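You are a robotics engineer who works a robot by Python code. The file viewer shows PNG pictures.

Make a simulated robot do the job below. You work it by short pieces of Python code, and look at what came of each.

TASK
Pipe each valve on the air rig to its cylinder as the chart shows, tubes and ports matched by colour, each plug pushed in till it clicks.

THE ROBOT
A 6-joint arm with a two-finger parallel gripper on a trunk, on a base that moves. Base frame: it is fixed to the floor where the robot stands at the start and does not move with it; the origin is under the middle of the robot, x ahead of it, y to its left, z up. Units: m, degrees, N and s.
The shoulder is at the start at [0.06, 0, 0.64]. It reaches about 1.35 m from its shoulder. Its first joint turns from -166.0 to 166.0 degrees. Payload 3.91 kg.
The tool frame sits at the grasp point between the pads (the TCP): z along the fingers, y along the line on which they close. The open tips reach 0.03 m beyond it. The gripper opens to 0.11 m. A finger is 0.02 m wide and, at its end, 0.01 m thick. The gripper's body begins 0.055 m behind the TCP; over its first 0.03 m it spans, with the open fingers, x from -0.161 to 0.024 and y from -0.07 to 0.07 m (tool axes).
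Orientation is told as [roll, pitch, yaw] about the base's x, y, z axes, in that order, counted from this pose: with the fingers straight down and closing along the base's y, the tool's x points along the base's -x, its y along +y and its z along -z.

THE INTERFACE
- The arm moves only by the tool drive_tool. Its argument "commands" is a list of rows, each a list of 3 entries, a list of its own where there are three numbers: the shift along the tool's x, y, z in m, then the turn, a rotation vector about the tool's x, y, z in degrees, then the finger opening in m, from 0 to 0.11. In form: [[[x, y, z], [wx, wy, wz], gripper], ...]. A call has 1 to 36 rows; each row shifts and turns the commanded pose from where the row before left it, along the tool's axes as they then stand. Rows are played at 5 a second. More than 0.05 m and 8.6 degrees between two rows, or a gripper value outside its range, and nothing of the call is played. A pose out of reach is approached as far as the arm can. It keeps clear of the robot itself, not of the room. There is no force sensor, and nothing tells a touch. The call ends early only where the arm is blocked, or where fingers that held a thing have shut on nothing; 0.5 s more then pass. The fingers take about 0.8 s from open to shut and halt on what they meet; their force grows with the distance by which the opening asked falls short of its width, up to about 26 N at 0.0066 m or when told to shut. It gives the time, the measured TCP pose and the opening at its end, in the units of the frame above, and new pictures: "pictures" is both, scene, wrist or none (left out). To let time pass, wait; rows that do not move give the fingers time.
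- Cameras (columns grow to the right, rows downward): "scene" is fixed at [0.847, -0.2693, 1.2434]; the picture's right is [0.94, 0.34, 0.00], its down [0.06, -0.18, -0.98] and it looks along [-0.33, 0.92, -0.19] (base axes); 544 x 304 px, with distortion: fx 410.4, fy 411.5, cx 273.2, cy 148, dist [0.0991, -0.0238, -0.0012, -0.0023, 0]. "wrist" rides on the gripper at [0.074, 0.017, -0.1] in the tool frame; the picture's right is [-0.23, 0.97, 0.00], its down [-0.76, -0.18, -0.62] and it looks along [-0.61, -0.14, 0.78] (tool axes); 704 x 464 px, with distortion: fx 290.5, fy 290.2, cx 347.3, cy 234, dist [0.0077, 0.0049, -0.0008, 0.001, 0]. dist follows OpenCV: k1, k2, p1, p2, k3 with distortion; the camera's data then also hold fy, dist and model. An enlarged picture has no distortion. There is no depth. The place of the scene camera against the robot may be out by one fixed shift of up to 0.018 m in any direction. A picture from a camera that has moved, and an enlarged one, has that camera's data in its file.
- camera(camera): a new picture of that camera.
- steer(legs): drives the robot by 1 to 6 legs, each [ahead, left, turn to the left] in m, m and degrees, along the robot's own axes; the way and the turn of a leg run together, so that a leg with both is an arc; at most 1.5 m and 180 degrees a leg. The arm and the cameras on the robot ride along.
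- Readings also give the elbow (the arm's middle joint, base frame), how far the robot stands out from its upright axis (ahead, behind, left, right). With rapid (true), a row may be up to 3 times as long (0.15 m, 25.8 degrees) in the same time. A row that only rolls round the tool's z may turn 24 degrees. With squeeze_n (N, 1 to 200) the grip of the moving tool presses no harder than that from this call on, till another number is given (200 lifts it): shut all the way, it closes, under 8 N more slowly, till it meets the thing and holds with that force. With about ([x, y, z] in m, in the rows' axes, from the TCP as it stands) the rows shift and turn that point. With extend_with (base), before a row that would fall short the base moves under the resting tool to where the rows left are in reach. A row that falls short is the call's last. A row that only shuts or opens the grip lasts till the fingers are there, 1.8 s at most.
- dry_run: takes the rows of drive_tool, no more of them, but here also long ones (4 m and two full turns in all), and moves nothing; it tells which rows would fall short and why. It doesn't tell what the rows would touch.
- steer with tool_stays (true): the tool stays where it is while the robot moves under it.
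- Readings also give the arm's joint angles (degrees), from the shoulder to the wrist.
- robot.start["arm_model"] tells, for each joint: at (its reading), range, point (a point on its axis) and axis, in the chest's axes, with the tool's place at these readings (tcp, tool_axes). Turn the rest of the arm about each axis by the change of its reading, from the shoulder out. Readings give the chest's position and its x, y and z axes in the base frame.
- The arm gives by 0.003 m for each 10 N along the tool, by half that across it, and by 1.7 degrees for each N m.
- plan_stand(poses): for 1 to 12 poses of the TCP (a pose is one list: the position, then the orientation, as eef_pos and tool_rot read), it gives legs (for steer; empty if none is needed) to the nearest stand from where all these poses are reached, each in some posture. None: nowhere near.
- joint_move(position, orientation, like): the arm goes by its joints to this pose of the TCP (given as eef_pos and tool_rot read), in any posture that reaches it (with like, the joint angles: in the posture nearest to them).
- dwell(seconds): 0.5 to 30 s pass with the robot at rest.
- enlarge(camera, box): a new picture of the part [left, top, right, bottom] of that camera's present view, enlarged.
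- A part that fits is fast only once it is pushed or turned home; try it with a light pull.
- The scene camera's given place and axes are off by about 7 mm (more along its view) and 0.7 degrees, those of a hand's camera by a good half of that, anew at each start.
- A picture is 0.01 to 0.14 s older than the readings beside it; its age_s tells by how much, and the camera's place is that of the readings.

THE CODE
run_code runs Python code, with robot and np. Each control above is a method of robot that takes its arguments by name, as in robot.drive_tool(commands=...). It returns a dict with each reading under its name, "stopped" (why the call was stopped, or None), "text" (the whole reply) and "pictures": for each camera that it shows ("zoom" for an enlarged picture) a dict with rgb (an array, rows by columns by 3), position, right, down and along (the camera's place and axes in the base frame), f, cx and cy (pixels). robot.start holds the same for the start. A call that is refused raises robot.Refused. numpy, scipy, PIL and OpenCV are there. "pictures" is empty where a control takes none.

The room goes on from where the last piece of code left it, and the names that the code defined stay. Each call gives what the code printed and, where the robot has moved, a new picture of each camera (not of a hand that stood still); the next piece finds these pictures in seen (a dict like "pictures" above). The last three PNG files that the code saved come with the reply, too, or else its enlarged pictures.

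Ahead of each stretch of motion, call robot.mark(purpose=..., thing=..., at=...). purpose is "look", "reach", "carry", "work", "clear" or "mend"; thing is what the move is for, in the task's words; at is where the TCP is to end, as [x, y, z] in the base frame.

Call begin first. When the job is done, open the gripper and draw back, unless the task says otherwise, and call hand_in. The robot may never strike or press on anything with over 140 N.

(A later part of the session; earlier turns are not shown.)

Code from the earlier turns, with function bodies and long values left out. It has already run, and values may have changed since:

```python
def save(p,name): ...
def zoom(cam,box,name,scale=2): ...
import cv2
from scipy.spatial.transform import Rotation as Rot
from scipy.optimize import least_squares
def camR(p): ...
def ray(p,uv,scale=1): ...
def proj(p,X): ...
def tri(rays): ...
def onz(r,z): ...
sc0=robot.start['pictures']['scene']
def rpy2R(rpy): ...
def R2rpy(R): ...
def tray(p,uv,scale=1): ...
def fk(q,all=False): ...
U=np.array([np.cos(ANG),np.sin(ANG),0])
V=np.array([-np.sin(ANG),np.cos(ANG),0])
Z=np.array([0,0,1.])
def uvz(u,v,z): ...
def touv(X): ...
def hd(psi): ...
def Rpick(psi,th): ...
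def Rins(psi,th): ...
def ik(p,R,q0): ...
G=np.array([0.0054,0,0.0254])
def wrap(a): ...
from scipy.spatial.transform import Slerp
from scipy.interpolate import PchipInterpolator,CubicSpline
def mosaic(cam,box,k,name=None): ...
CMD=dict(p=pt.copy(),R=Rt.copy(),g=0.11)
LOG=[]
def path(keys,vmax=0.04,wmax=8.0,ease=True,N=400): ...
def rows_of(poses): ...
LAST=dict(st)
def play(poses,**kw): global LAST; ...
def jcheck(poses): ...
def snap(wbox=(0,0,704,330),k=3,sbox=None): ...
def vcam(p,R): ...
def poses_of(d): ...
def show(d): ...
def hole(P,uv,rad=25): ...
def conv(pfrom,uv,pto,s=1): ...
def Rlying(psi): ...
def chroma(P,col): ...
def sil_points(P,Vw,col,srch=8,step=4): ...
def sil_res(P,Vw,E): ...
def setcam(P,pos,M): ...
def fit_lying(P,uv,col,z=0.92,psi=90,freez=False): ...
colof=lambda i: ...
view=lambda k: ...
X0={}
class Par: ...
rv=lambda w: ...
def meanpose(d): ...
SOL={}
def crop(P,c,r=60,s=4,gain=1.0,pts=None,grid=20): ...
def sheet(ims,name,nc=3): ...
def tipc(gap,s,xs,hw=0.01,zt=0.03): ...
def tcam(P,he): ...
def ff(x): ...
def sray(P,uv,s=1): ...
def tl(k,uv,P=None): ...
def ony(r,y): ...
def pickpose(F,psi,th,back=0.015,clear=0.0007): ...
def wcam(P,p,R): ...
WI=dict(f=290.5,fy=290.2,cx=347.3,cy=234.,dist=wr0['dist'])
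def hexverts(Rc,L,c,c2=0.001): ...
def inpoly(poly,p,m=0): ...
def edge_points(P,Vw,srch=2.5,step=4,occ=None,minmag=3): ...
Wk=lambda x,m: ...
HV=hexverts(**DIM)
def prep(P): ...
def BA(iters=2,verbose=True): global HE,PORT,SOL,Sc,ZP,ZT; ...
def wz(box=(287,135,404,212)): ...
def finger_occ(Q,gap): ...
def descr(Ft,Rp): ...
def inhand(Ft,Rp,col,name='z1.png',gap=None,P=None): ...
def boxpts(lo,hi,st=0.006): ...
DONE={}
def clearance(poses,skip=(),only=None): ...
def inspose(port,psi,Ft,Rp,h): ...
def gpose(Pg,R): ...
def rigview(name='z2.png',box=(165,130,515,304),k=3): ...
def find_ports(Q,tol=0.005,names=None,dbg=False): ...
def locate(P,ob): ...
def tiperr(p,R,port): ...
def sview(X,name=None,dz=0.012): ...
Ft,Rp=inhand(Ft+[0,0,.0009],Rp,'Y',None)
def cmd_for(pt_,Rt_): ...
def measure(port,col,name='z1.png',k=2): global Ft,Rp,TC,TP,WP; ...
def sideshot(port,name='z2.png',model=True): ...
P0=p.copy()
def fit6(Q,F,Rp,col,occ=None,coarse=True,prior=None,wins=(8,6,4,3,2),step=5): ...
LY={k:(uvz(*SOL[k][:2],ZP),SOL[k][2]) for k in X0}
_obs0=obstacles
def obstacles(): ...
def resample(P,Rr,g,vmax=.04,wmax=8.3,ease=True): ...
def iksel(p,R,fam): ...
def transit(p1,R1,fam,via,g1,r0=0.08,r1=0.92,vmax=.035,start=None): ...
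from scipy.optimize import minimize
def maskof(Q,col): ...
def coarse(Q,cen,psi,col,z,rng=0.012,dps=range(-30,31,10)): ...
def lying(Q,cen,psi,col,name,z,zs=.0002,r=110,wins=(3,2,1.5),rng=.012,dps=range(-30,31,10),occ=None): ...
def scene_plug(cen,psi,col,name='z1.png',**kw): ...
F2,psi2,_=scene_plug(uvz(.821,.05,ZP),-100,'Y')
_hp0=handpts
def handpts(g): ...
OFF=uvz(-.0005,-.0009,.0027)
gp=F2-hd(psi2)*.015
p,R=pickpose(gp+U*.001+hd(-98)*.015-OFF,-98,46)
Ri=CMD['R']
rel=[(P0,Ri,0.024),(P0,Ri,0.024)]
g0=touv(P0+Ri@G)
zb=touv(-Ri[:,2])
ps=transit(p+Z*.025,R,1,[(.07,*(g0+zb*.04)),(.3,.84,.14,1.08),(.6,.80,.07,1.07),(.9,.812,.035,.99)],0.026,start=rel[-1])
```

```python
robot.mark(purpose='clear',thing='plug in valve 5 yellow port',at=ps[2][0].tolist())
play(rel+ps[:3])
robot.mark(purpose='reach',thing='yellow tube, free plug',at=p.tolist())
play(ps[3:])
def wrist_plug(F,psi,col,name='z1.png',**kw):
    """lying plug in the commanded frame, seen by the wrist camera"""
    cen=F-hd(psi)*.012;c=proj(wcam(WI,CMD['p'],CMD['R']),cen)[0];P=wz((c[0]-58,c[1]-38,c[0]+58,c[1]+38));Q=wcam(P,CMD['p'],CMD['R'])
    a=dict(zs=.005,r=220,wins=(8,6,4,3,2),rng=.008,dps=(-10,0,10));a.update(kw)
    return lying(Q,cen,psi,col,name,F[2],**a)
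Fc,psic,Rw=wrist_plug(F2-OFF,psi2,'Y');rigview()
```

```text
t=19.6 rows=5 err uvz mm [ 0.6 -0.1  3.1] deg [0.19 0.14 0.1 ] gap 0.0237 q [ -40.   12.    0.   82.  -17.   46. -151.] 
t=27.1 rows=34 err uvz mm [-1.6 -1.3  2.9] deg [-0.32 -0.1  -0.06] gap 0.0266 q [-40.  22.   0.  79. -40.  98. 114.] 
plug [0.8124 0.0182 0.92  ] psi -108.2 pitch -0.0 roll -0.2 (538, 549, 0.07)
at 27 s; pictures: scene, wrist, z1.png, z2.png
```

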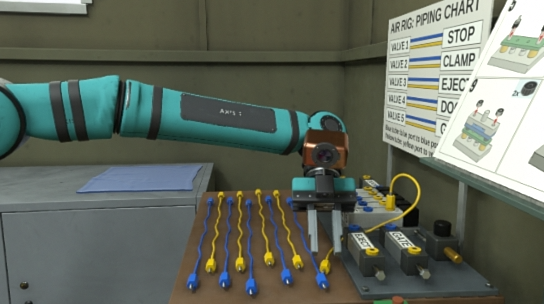

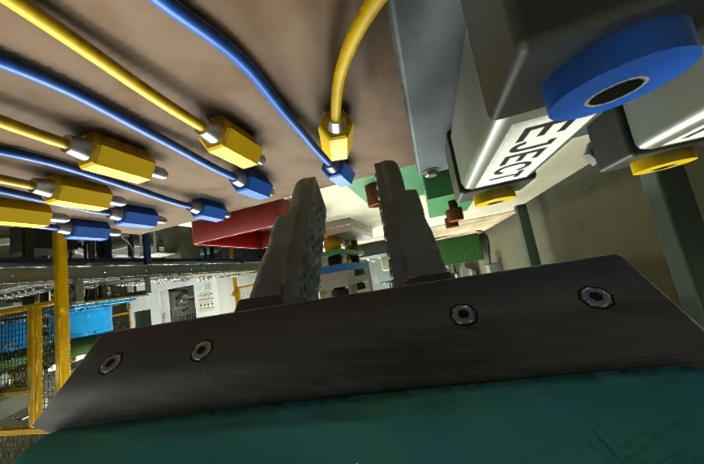

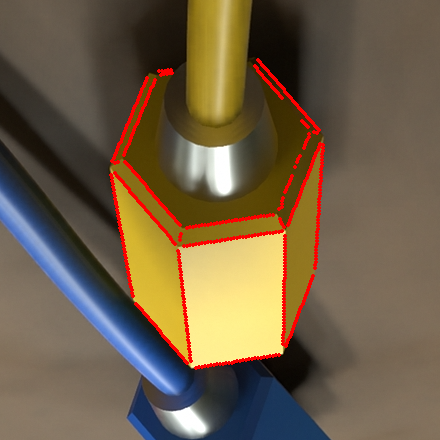

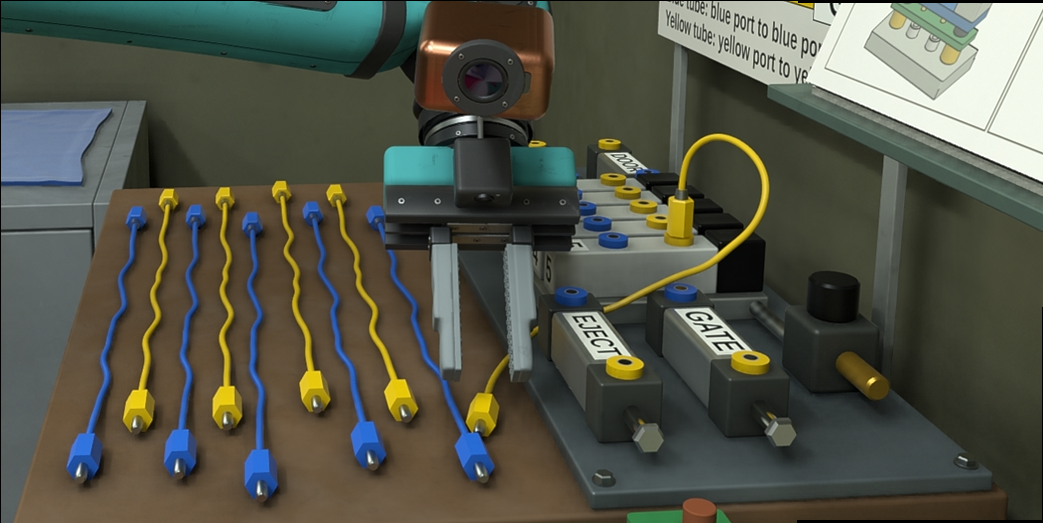

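```python
gp=Fc-hd(psic)*.015
def pk(du,clear,g,psi=-98,th=46): return (*pickpose(gp+U*du+hd(psi)*.015,psi,th,clear=clear),g)
ps=[pk(0,.018,.0266),pk(0,.009,.0266),pk(0,.0048,.023),pk(.003,.0045,.018),pk(.007,.0042,.018),pk(.0075,.002,.018),pk(.0075,.0003,.018)]
play(ps)
Fc,psic,Rw=wrist_plug(gp+U*.0065+hd(-102)*.015,-102,'Y');print(descr(CMD['R'].T@(Fc-CMD['p']),CMD['R'].T@Rw));sview(Fc,'z2.png')
```

```text
t=28.7 rows=7 err uvz mm [-0.6 -0.6  5.6] deg [0.22 0.12 0.06] gap 0.0183 q [-40.  22.   0.  80. -40.  96. 115.] 
plug [0.8202 0.023  0.9206] psi -108.2 pitch -0.0 roll -0.7 (169, 306, 0.41)
theta 46.00 side -10.16 roll -0.7 | back 10.3 depth 7.1 y -0.4
at 29 s; pictures: scene, wrist, z1.png, z2.png
```

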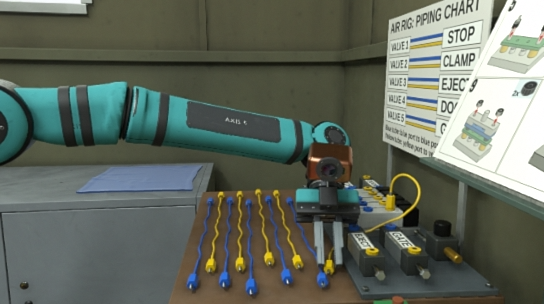

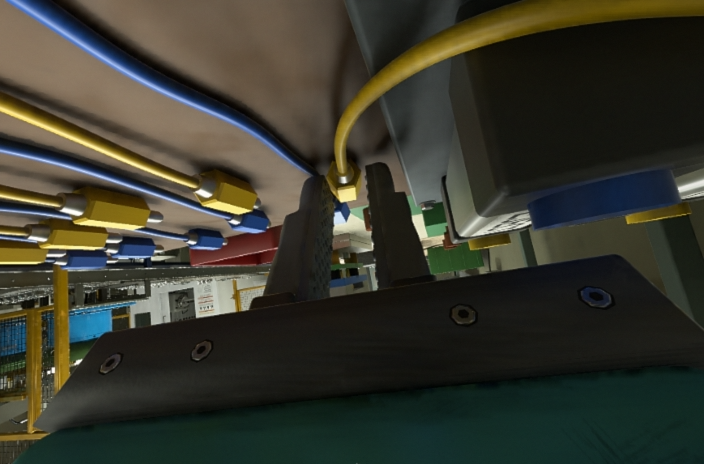

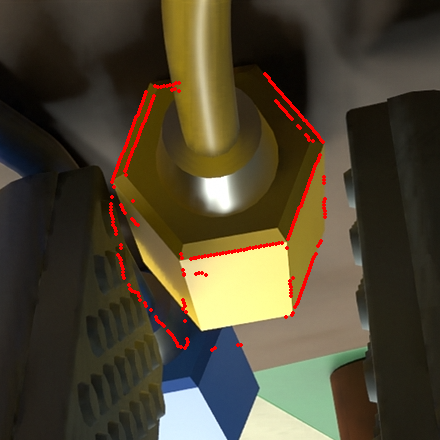

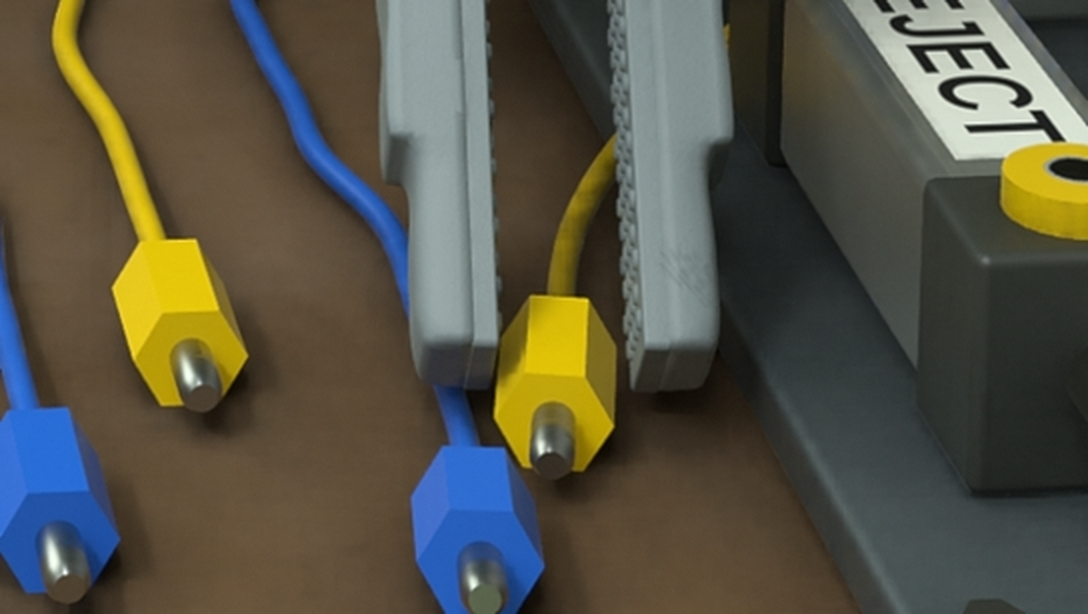

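```python
F2,psi2,_=scene_plug(uvz(.823,.03,ZP),-98,'Y',None)
Fc,psic,Rw=wrist_plug(F2-OFF-Z*.003,psi2,'Y',None);print(descr(CMD['R'].T@(Fc-CMD['p']),CMD['R'].T@Rw))
print(scene_plug(uvz(.801,-.017,ZP),-90,'B',None)[1])
Q=sview(uvz(.8202,.023,.9206),None)
for uv in [(462,440),(448,392),(405,290),(390,225),(350,190),(310,140),(250,10)]: print(uv,touv(onz(ray(Q,uv,2),ZP-.005)))
mosaic('wrist',(240,120,416,236),4,'z1.png');
```

```text
plug [0.8187 0.0146 0.9223] psi -104.5 pitch -1.2 roll 0.2 (96, 101, 0.06)
plug [0.8195 0.0153 0.9167] psi -104.6 pitch -0.8 roll -0.2 (477, 477, 0.06)
theta 45.21 side -6.59 roll -0.1 | back 17.8 depth 3.6 y -0.9
plug [ 0.8004 -0.0234  0.9223] psi -98.6 pitch -0.3 roll -0.3 (67, 86, 0.14)
-98.59254010232803
(462, 440) [0.8074 0.0205 0.9173]
(448, 392) [0.8084 0.0346 0.9173]
(405, 290) [0.8089 0.0669 0.9173]
(390, 225) [0.811  0.0888 0.9173]
(350, 190) [0.8074 0.1016 0.9173]
(310, 140) [0.8046 0.1204 0.9173]
(250, 10) [0.8041 0.1731 0.9173]
at 29 s; pictures: z1.png
```

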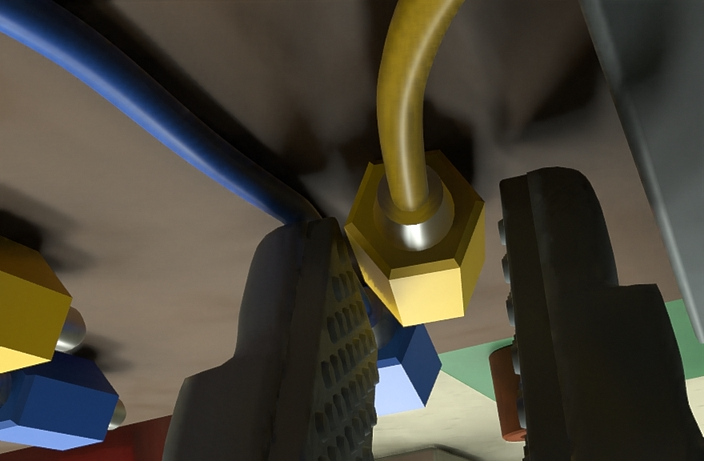

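```python
robot.mark(purpose='mend',thing='blue tube caught under the fingertip',at=pk(.003,.009,0)[0].tolist())
play([pk(.005,.0016,.025),pk(.002,.0018,.027),pk(.0015,.003,.027),pk(.0015,.010,.027),pk(.0075,.011,.02)])
Fc,psic,Rw=wrist_plug(F2-OFF,psi2,'Y',None);print(descr(CMD['R'].T@(Fc-CMD['p']),CMD['R'].T@Rw))
Q=sview(uvz(.8202,.023,.9206),'z2.png')
mosaic('wrist',(240,120,416,236),4,'z1.png');
```

```text
t=30.2 rows=5 err uvz mm [-1.1 -0.   3.1] deg [-0.13 -0.2   0.11] gap 0.0201 q [-40.  22.   0.  79. -40.  97. 115.] 
plug [0.8155 0.0173 0.9199] psi -108.8 pitch -0.4 roll -9.1 (465, 483, 0.07)
theta 45.58 side -10.83 roll -8.9 | back 17.3 depth -4.0 y -4.0
at 30 s; pictures: scene, wrist, z2.png, z1.png
```

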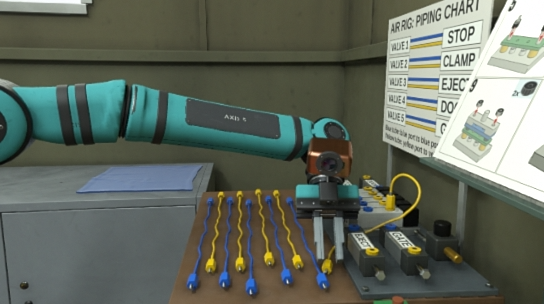

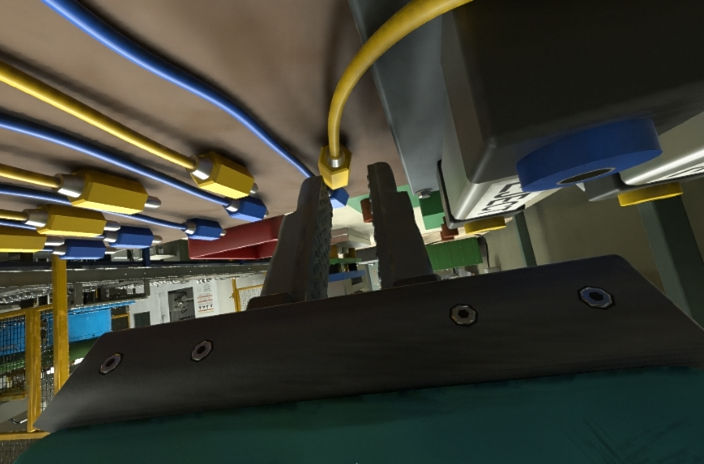

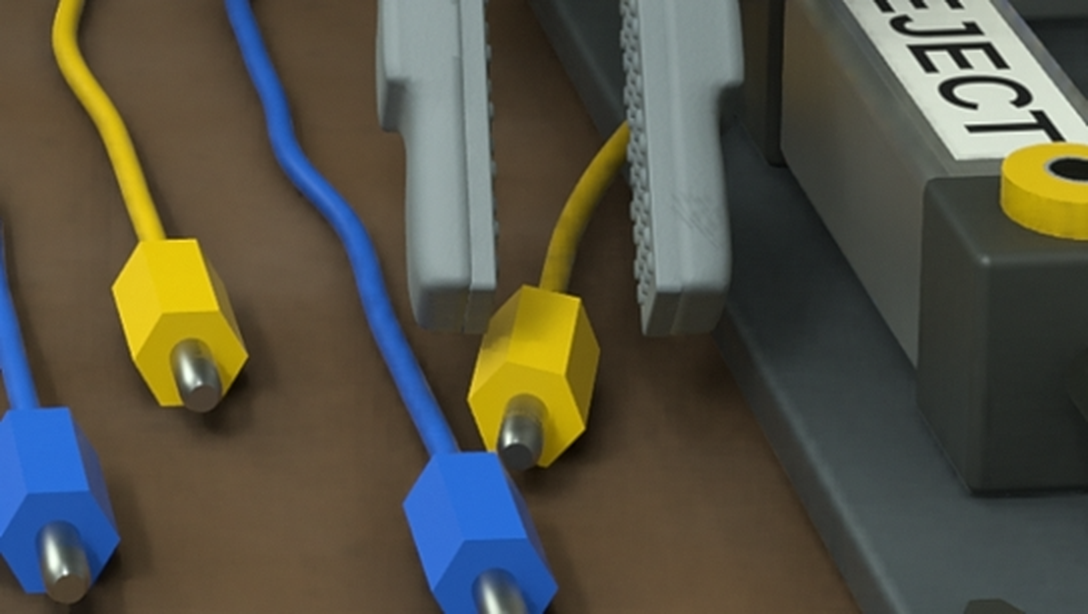

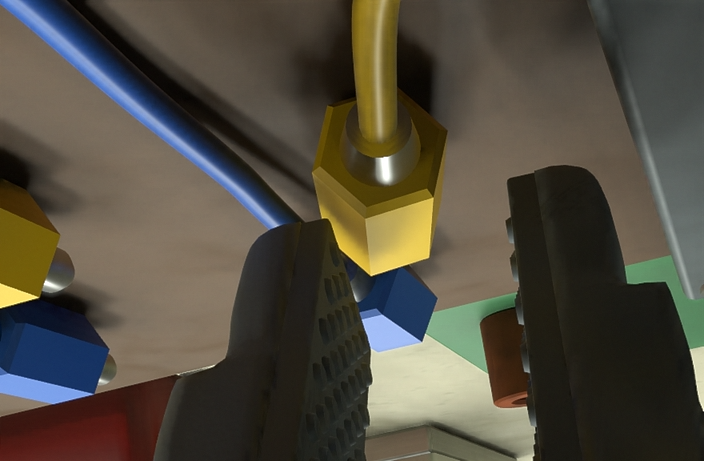

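```python
gp=gp+hd(-98)*.002
robot.mark(purpose='reach',thing='yellow tube, free plug',at=pk(.0085,.0003,0)[0].tolist())
play([pk(.0045,.0072,.02),pk(.0065,.0062,.02),pk(.0085,.004,.02),pk(.0085,.0003,.02)])
F2,psi2,_=scene_plug(uvz(.823,.03,ZP),-100,'Y',None)
Fc,psic,Rw=wrist_plug(F2-OFF,psi2,'Y');Ft,Rp=CMD['R'].T@(Fc-CMD['p']),CMD['R'].T@Rw;print(descr(Ft,Rp))
Q=sview(uvz(.8202,.023,.9206),'z2.png')
```

```text
t=31.4 rows=4 err uvz mm [-1.4 -1.1  5.8] deg [-0.22 -0.11  0.04] gap 0.0198 q [-40.  22.   0.  80. -40.  96. 115.] 
plug [0.8191 0.0141 0.9223] psi -104.5 pitch -1.2 roll 0.1 (94, 98, 0.05)
plug [0.8198 0.0152 0.9169] psi -104.6 pitch -1.1 roll -0.3 (485, 485, 0.05)
theta 44.87 side -6.63 roll -0.2 | back 16.1 depth 3.8 y -1.5
at 31 s; pictures: scene, wrist, z1.png, z2.png
```

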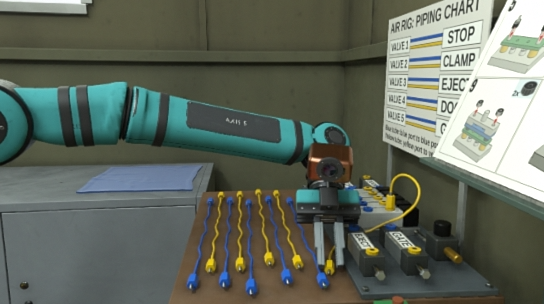

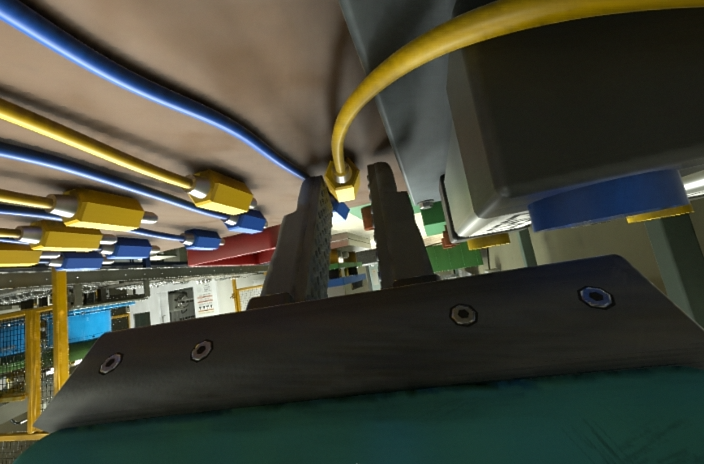

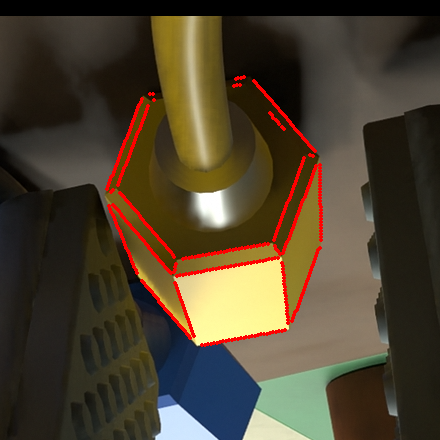

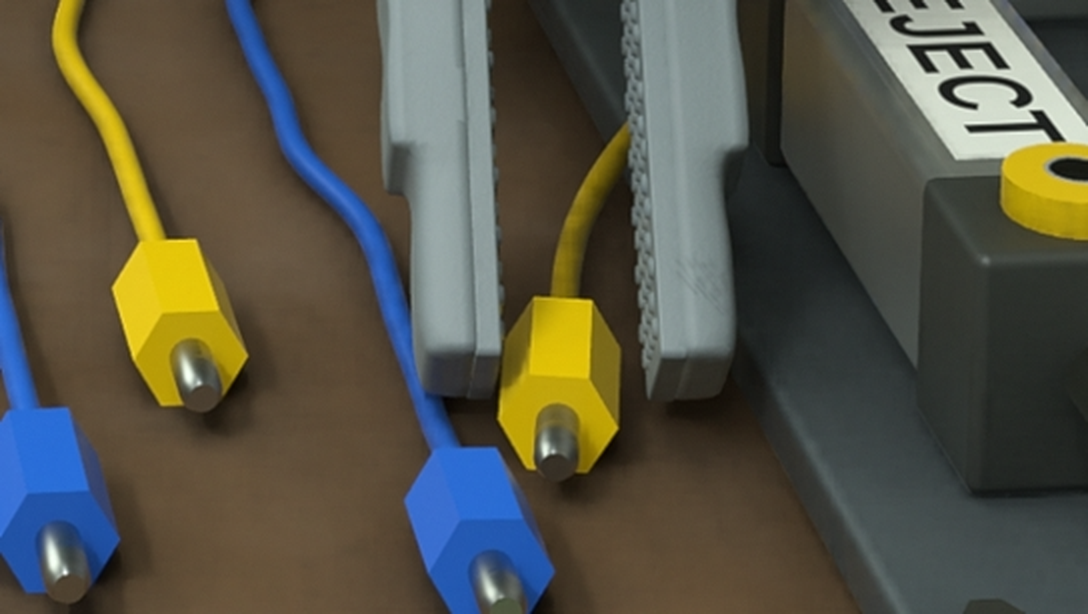

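```python
play([pk(.0095,.002,.0165),pk(.0095,.002,0)])
Ft,Rp=inhand(Ft+[0,.003,0],Rp@rv([-3,0,0]),'Y')
Q=sview(uvz(.8202,.023,.9206),'z2.png')
```

```text
t=32.0 rows=2 err uvz mm [-1.6 -1.2  3.6] deg [0.11 0.06 0.13] gap 0.0146 q [-40.  23.   0.  80. -40.  96. 115.] 
in hand theta 45.40 side -1.02 roll -0.2 | back 16.0 depth 3.8 y -0.1 (225, 226, 0.06)
at 32 s; pictures: scene, wrist, z1.png, z2.png
```

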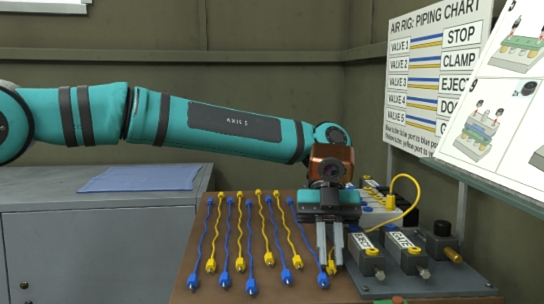

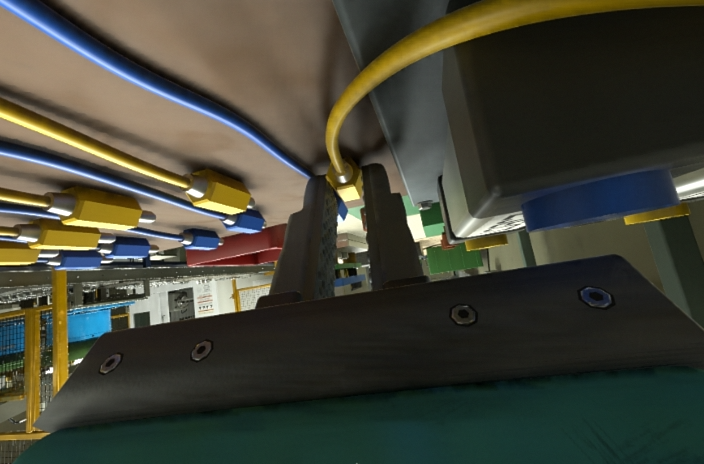

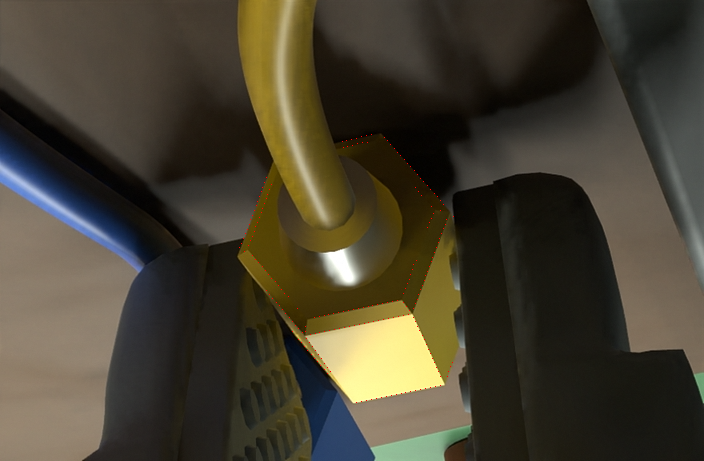

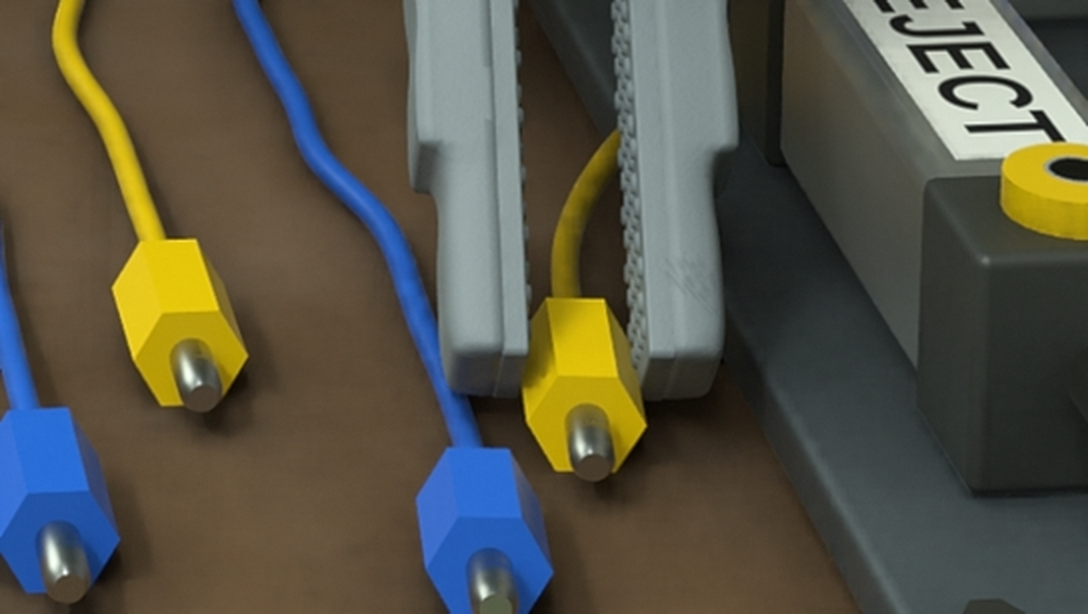

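```python
A1=wcam(mosaic('wrist',(170,140,520,300),2,'z1.png'),CMD['p']+OFF,CMD['R'])
PSI=22;port='gateY'
ph,Rh=inspose(PORT[port]-OFF,PSI,Ft,Rp,0.017)
ps=transit(ph,Rh,1,[(.25,.828,.035,.985),(.55,.885,.02,1.04),(.85,.948,-.006,1.02)],0,r0=.1,r1=.9,vmax=.025)
jcheck(ps);clearance([(a+OFF,b,c) for a,b,c in ps]);clearance([(ph+OFF-Z*.017,Rh,.024)],skip=[port]);print(len(ps))
robot.mark(purpose='carry',thing='yellow tube plug to GATE yellow port',at=ph.tolist())
play(ps[:4])
A2=wcam(mosaic('wrist',(170,100,520,260),2,'z2.png'),CMD['p']+OFF,CMD['R'])
```

```text
joints ok [-40.  14.   0.  69. -40.  40. 113.] [-22.  23.   0.  86.  27.  99. 141.] max step [2. 1. 0. 3. 6. 6. 3.]
clear mm: {'finger': (9.2, 'plate', 0), 'body': (17.8, 'ejectB', 0), 'copper': (31.2, 'plug9n', 16), 'cam': (5.4, 'valves', 0), 'wrist': (42.7, 'valves', 0)}
clear mm: {'finger': (5.4, 'gate', 0), 'body': (45.0, 'eject', 0), 'copper': (15.9, 'table', 0), 'cam': (144.3, 'chart', 0), 'wrist': (89.9, 'eject', 0)}
17
t=33.4 rows=4 err uvz mm [-0.5 -0.9  3.3] deg [ 0.04 -0.02  0.01] gap 0.0145 q [-38.  20.   0.  74. -30.  95. 115.]
at 33 s; pictures: scene, wrist, z1.png, z2.png
```

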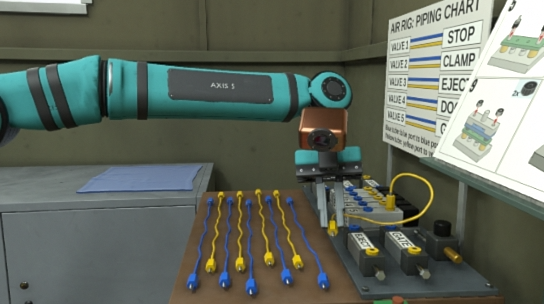

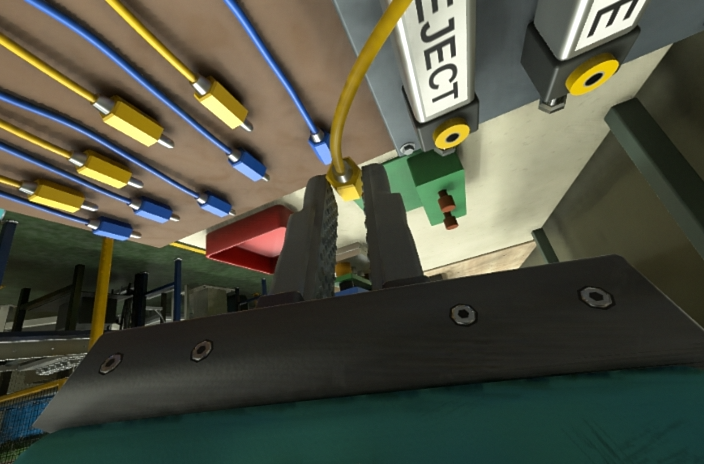

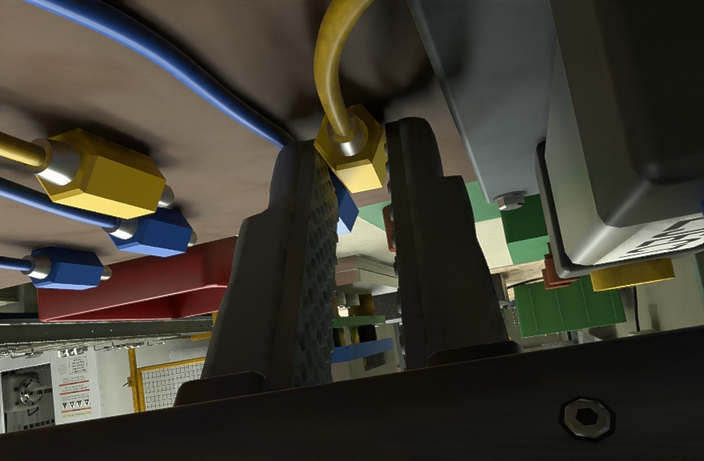

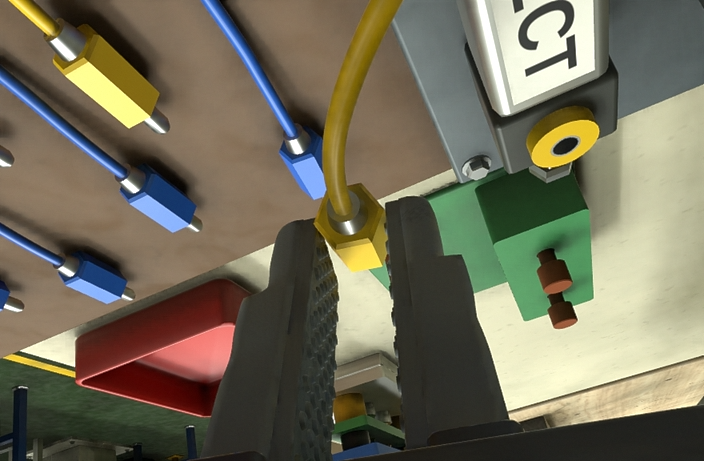

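```python
print('tray rim corner',touv(tri([ray(A1,(39,320)),ray(A2,(77,381))])[0]))
print('pin',touv(tri([ray(A2,(556,282)),sray(sc0,(397,298))])[0]))
for z in (.9,.93,.95): print(z,'tray near corner',touv(onz(ray(A2,(232,323)),z)),touv(onz(ray(A2,(77,381)),z)),'pin2',touv(onz(ray(A1,(392,250)),z)))
```

```text
tray rim corner [ 0.6038 -0.0939  0.928 ]
pin [ 0.8729 -0.1289  0.9547]
0.9 tray near corner [ 0.6799 -0.1477  0.9   ] [ 0.5514 -0.1439  0.9   ] pin2 [ 0.7578 -0.2944  0.9   ]
0.93 tray near corner [ 0.7131 -0.0938  0.93  ] [ 0.6081 -0.0907  0.93  ] pin2 [ 0.8037 -0.0901  0.93  ]
0.95 tray near corner [ 0.7352 -0.0579  0.95  ] [ 0.646  -0.0552  0.95  ] pin2 [0.8343 0.046  0.95  ]
at 33 s; pictures: none, as the robot has not moved
```

```python
RV=rigview(None)
def onv(r,v): o,d_=r; return o+d_*(v-o@V)/(d_@V)
for uv,v in [((394,292),.157),((412,292),.132),((455,278),.132),((364,190),.157)]: print(touv(onv(sray(RV,uv),v)))
pp,RR=LOG[-12]['cp'],LOG[-12]['cR']
X=touv(P0+OFF+handpts(.02)['copper']@Ri.T);print('model',X[X[:,2].argmin()],X.min(0),X.max(0))
_obs1=obstacles
def obstacles():
    O=_obs1();O['tray']=([.59,-.25,.8],[.73,-.09,.93]);O['jig']=([.85,-.2,.8],[.90,-.105,.957]);O['jig2']=([.77,-.2,.8],[.85,-.10,.928]);return O
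for s_ in (14,18,22):
    p_,R_=inspose(PORT[port],s_,Ft,Rp,0);clearance([(p_,R_,.024)],skip=[port])
```

```text
[0.7851 0.157  0.9453]
[0.7927 0.132  0.9545]
[0.8199 0.132  0.9627]
[0.7653 0.157  1.0145]
model [0.7772 0.1851 0.9494] [0.7615 0.1266 0.9494] [0.8218 0.186  1.0212]
clear mm: {'finger': (5.4, 'gate', 0), 'body': (44.6, 'eject', 0), 'copper': (12.3, 'plug9n', 0), 'cam': (149.6, 'chart', 0), 'wrist': (88.6, 'eject', 0)}
clear mm: {'finger': (5.4, 'gate', 0), 'body': (44.7, 'eject', 0), 'copper': (5.5, 'jig2', 0), 'cam': (147.0, 'chart', 0), 'wrist': (89.0, 'eject', 0)}
clear mm: {'finger': (5.4, 'gate', 0), 'body': (45.0, 'eject', 0), 'copper': (4.1, 'jig2', 0), 'cam': (144.3, 'chart', 0), 'wrist': (89.9, 'eject', 0)}
at 33 s; pictures: 225_zoom.png, 226_zoom.png, 227_zoom.png
```

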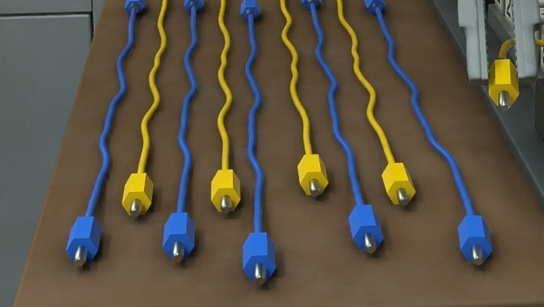

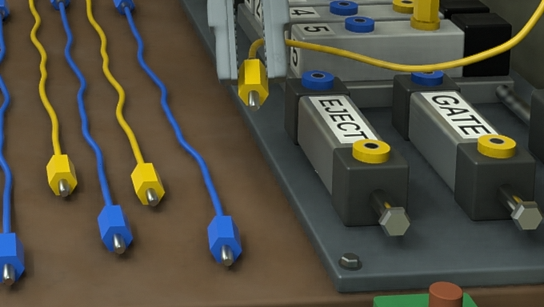

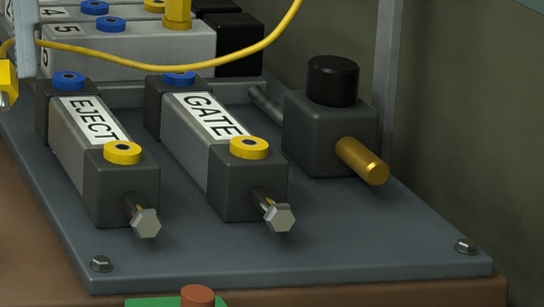

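```python
_hp1=handpts
def handpts(g):
    H=_hp1(g);an=np.linspace(0,2*np.pi,24,endpoint=False)
    H['copper']=np.r_[H['copper'],np.c_[.02*np.cos(an),.02*np.sin(an),.0355+0*an]@rv([0,-30,0]).T*1+[-.131,0,-.095],boxpts([-.027,-.02,-.0],[-.02,.02,.03])@rv([0,-30,0]).T+[-.131,0,-.095]];return H
PSI=14
ph,Rh=inspose(PORT[port]-OFF,PSI,Ft,Rp,0.017)
ps=transit(ph,Rh,1,[(.4,.885,.02,1.045),(.8,.948,-.006,1.02)],0,r0=0,r1=.87,vmax=.025)
jcheck(ps);clearance([(a+OFF,b,c) for a,b,c in ps]);clearance([(ph+OFF-Z*.017,Rh,.024)],skip=[port]);print(len(ps))
play(ps)
e=measure(port,'Y');sideshot(port);rigview('z3.png');
```

```text
joints ok [-37.  13.   0.  68. -29.  37. 115.] [-23.  21.   0.  87.  17.  96. 155.] max step [2. 1. 0. 3. 5. 6. 4.]
clear mm: {'finger': (19.1, 'gateY', 13), 'body': (60.7, 'ejectY', 13), 'copper': (24.1, 'plug9n', 13), 'cam': (91.8, 'valves', 0), 'wrist': (104.1, 'eject', 13)}
clear mm: {'finger': (5.4, 'gate', 0), 'body': (44.6, 'eject', 0), 'copper': (8.3, 'plug9n', 0), 'cam': (149.6, 'chart', 0), 'wrist': (88.6, 'eject', 0)}
14
t=36.8 rows=14 err uvz mm [-0.9 -0.9  3. ] deg [-0.14 -0.15 -0.11] gap 0.0145 q [-24.  13.   0.  87.  17.  37. 154.] 
in hand theta 45.79 side -0.36 roll -0.4 | back 15.9 depth 3.8 y -0.1 (230, 234, 0.05)
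ports ['v4B', 'v5B', 'gateB'] maxres 0.6 | vs reading [ 0.4 -0.3 -0.1] [-0.   -0.03  0.02] | vs cmd [-0.3 -1.   3.4] [-0.07 -0.13 -0.08]
tip-port mm [ 0.25 -0.53  5.85] tilt [-0.09 -0.8 ]
at 37 s; pictures: scene, wrist, z1.png, z2.png, z3.png
```

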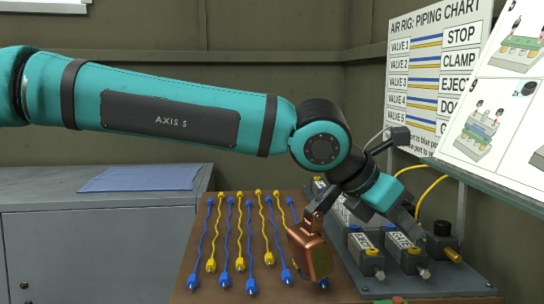

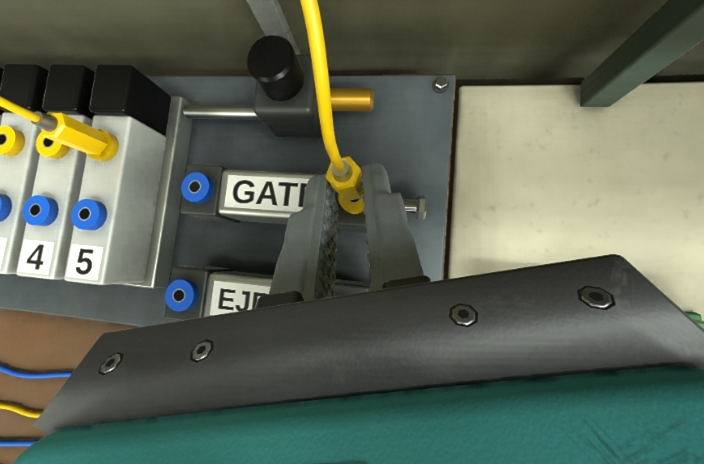

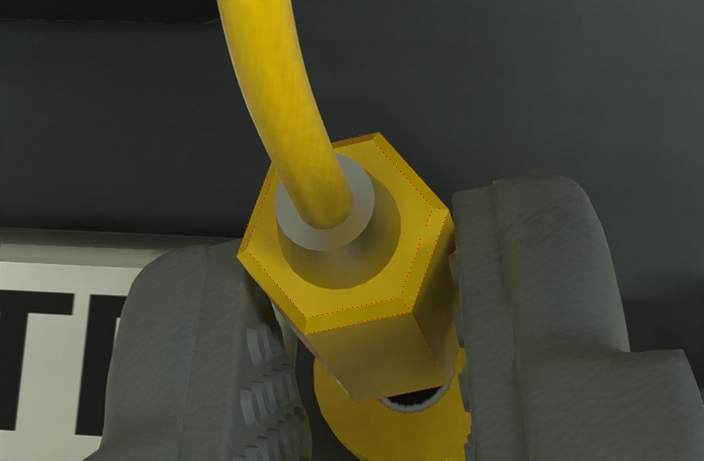

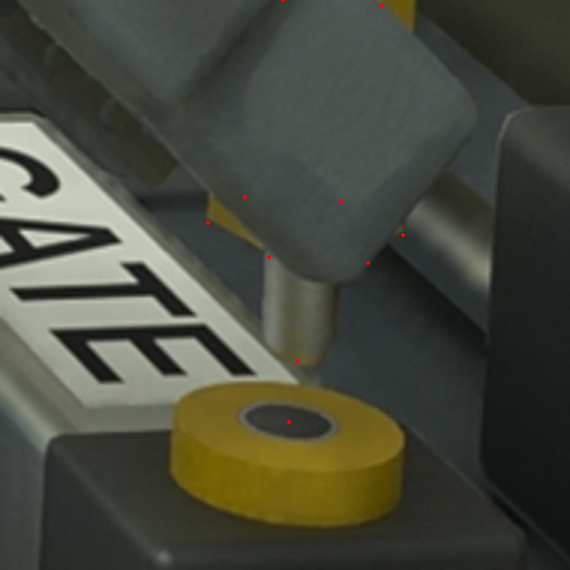

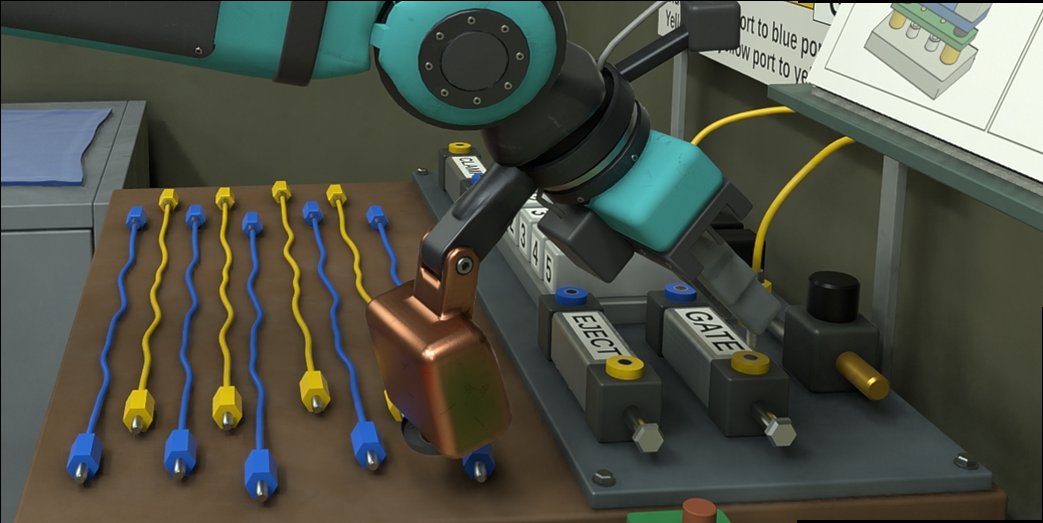

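```python
NAME=lambda n: ('valve '+n[1] if n[0]=='v' else n[:-1].upper())+(' blue' if n[-1]=='B' else ' yellow')+' port'
def push(port,psi,over=.005,pull=False):
    global P0,Ri
    P0,Ri=cmd_for(*inspose(PORT[port],psi,Ft,Rp,0.0));p,R=P0,Ri
    robot.mark(purpose='work',thing='push plug into '+NAME(port)+' till it clicks',at=p.tolist())
    ps=[(p+Z*.0135,R,0),(p+Z*.008,R,0),(p+Z*.003,R,0),(p-Z*.0015+hd(psi)*.0006,R,0),(p-Z*over+hd(psi)*.001,R,0)]
    if pull: ps+=[ps[-1],(p+Z*.002-hd(psi)*.0004,R,0)]
    play(ps)
def pull(port,psi):
    robot.mark(purpose='work',thing='light pull on plug in '+NAME(port),at=(P0+Z*.002).tolist())
    play([(P0+Z*.002-hd(psi)*.0004,Ri,0)])
push(port,PSI)
e=measure(port,'Y');sideshot(port)
if e[2]<-.0114:
    pull(port,PSI);e=measure(port,'Y');sideshot(port)
```

```text
t=38.3 rows=5 err uvz mm [-2.  -0.2  7. ] deg [ 0.45 -0.43 -0.  ] gap 0.0145 q [-23.  13.   0.  89.  20.  34. 152.] 
in hand theta 45.75 side -0.43 roll -0.5 | back 16.0 depth 3.8 y -0.1 (227, 234, 0.05)
ports ['v5B', 'v4Y', 'gateB'] maxres 0.7 | vs reading [ 0.9 -1.   0.7] [ 0.16 -0.15  0.03] | vs cmd [-1.3 -1.6  7.2] [ 0.48 -0.45 -0.02]
tip-port mm [  0.19   0.11 -13.  ] tilt [0.33 0.62]
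t=38.9 rows=1 err uvz mm [-0.2  0.1  0.3] deg [0.19 0.33 0.02] gap 0.0145 q [-23.  13.   0.  88.  20.  35. 152.] 
in hand theta 45.77 side -0.43 roll -0.5 | back 16.0 depth 3.8 y -0.1 (229, 234, 0.05)
ports ['v5B', 'gateB'] maxres 0.3 | vs reading [ 0.6 -0.8 -0. ] [-0.   -0.01  0.  ] | vs cmd [ 0.4 -1.1  0.8] [ 0.15  0.18 -0.  ]
tip-port mm [  0.04  -0.02 -12.72] tilt [-0.31  0.29]
at 39 s; pictures: scene, wrist, z1.png, z2.png
```

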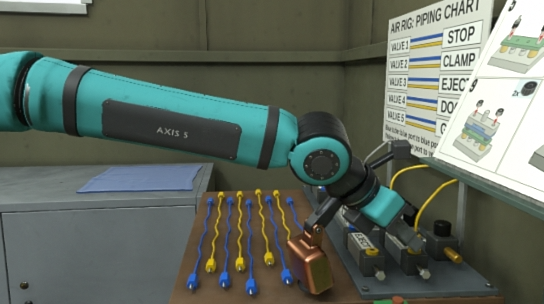

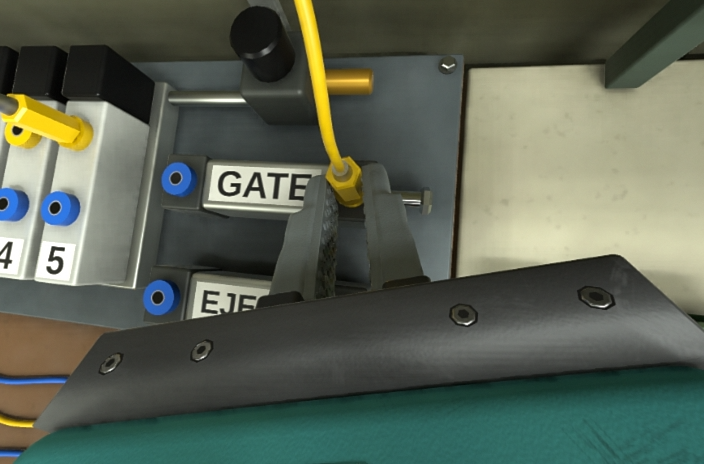

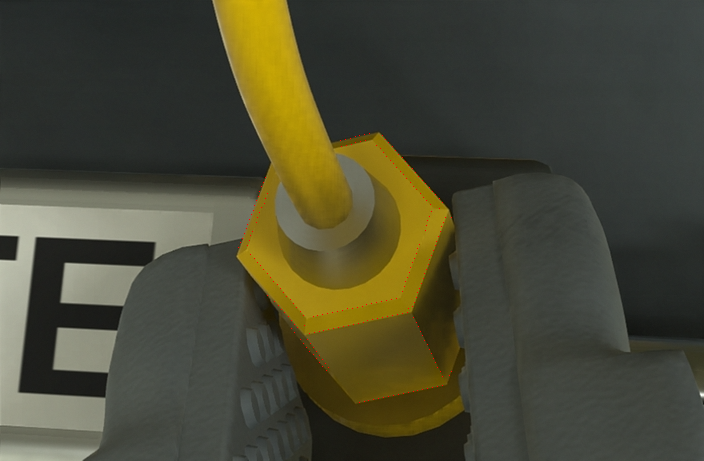

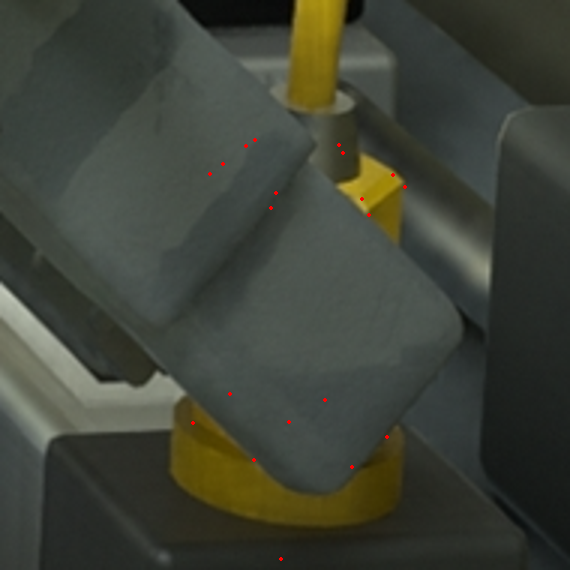

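```python
DONE['gateY']=10
def plan_reach(F,psi,th,fam,via,g=.024,hov=.022,back=.04,r0=.08,r1=.92,s0=.07,grel=.022):
    global REL,PS,PGOAL
    p,R=pickpose(F-OFF,psi,th);PGOAL=p
    REL=[(P0,Ri,grel),(P0,Ri,grel)];g0=touv(P0+Ri@G);zb=touv(-Ri[:,2])
    PS=transit(p+Z*hov,R,fam,[(s0,*(g0+zb*back))]+via,g,start=REL[-1],r0=r0,r1=r1)
    jcheck(PS);clearance([(a+OFF,b,c) for a,b,c in PS]);clearance([(p+OFF,R,g)]);print(len(PS),'rows;',robot.dry_run(commands=rows_of(PS[1::2]+[PS[-1],(p,R,g)]))['text'])
def do_reach(port,thing,n=3):
    robot.mark(purpose='clear',thing='plug in '+NAME(port),at=PS[n-1][0].tolist());play(REL+PS[:n])
    robot.mark(purpose='reach',thing=thing,at=PGOAL.tolist());play(PS[n:])
F2,psi2=LY.pop((9,'n'));F2=uvz(.8003,-.025,ZP);psi2=-93;TH=41
plan_reach(F2,psi2,TH,1,[(.5,.86,-.01,1.03),(.85,.803,-.01,.98)],s0=.2,r0=.15,r1=.95)
```

```text
joints ok [-39.  11.   0.  76. -46.  36. 110.] [-23.  19.   0.  89.  20.  94. 152.] max step [2. 2. 0. 2. 5. 6. 4.]
clear mm: {'finger': (5.0, 'gateY', 0), 'body': (24.3, 'eject', 16), 'copper': (23.1, 'jig2', 0), 'cam': (30.5, 'eject', 16), 'wrist': (59.6, 'eject', 16)}
clear mm: {'finger': (0.5, 'table', 0), 'body': (4.3, 'eject', 0), 'copper': (120.6, 'eject', 0), 'cam': (21.1, 'plate', 0), 'wrist': (42.1, 'eject', 0)}
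17 rows; every row is in reach
at 39 s; pictures: scene, wrist
```

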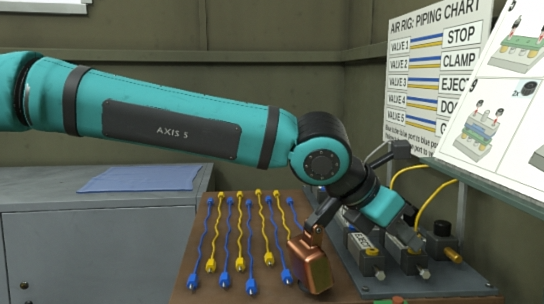

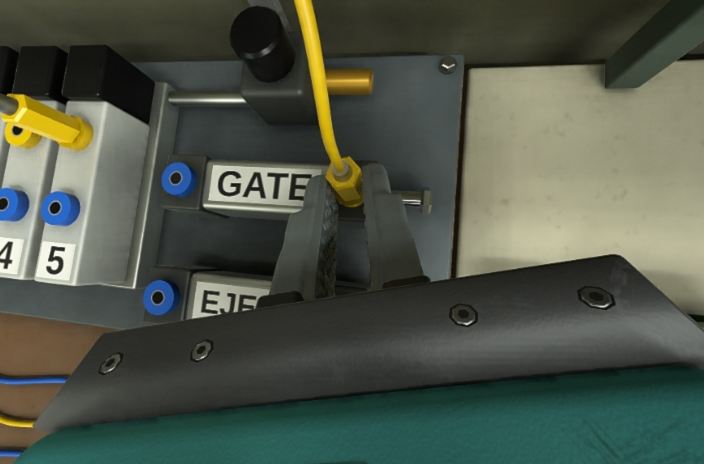

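```python
do_reach('gateY','blue tube, near plug')
Fc,psic,Rw=wrist_plug(F2-OFF,psi2,'B');rigview();
```

```text
t=40.4 rows=5 err uvz mm [ 0.1 -0.8  2.5] deg [-0.14  0.03  0.13] gap 0.0217 q [-23.  11.   0.  86.  13.  46. 148.] 
t=43.8 rows=14 err uvz mm [-0.6 -1.6  2.7] deg [-0.1  -0.06 -0.22] gap 0.0246 q [-39.  18.   0.  85. -46.  93. 112.] 
plug [ 0.8005 -0.0273  0.9193] psi -98.2 pitch 0.1 roll -0.2 (502, 504, 0.08)
at 44 s; pictures: scene, wrist, z1.png, z2.png
```

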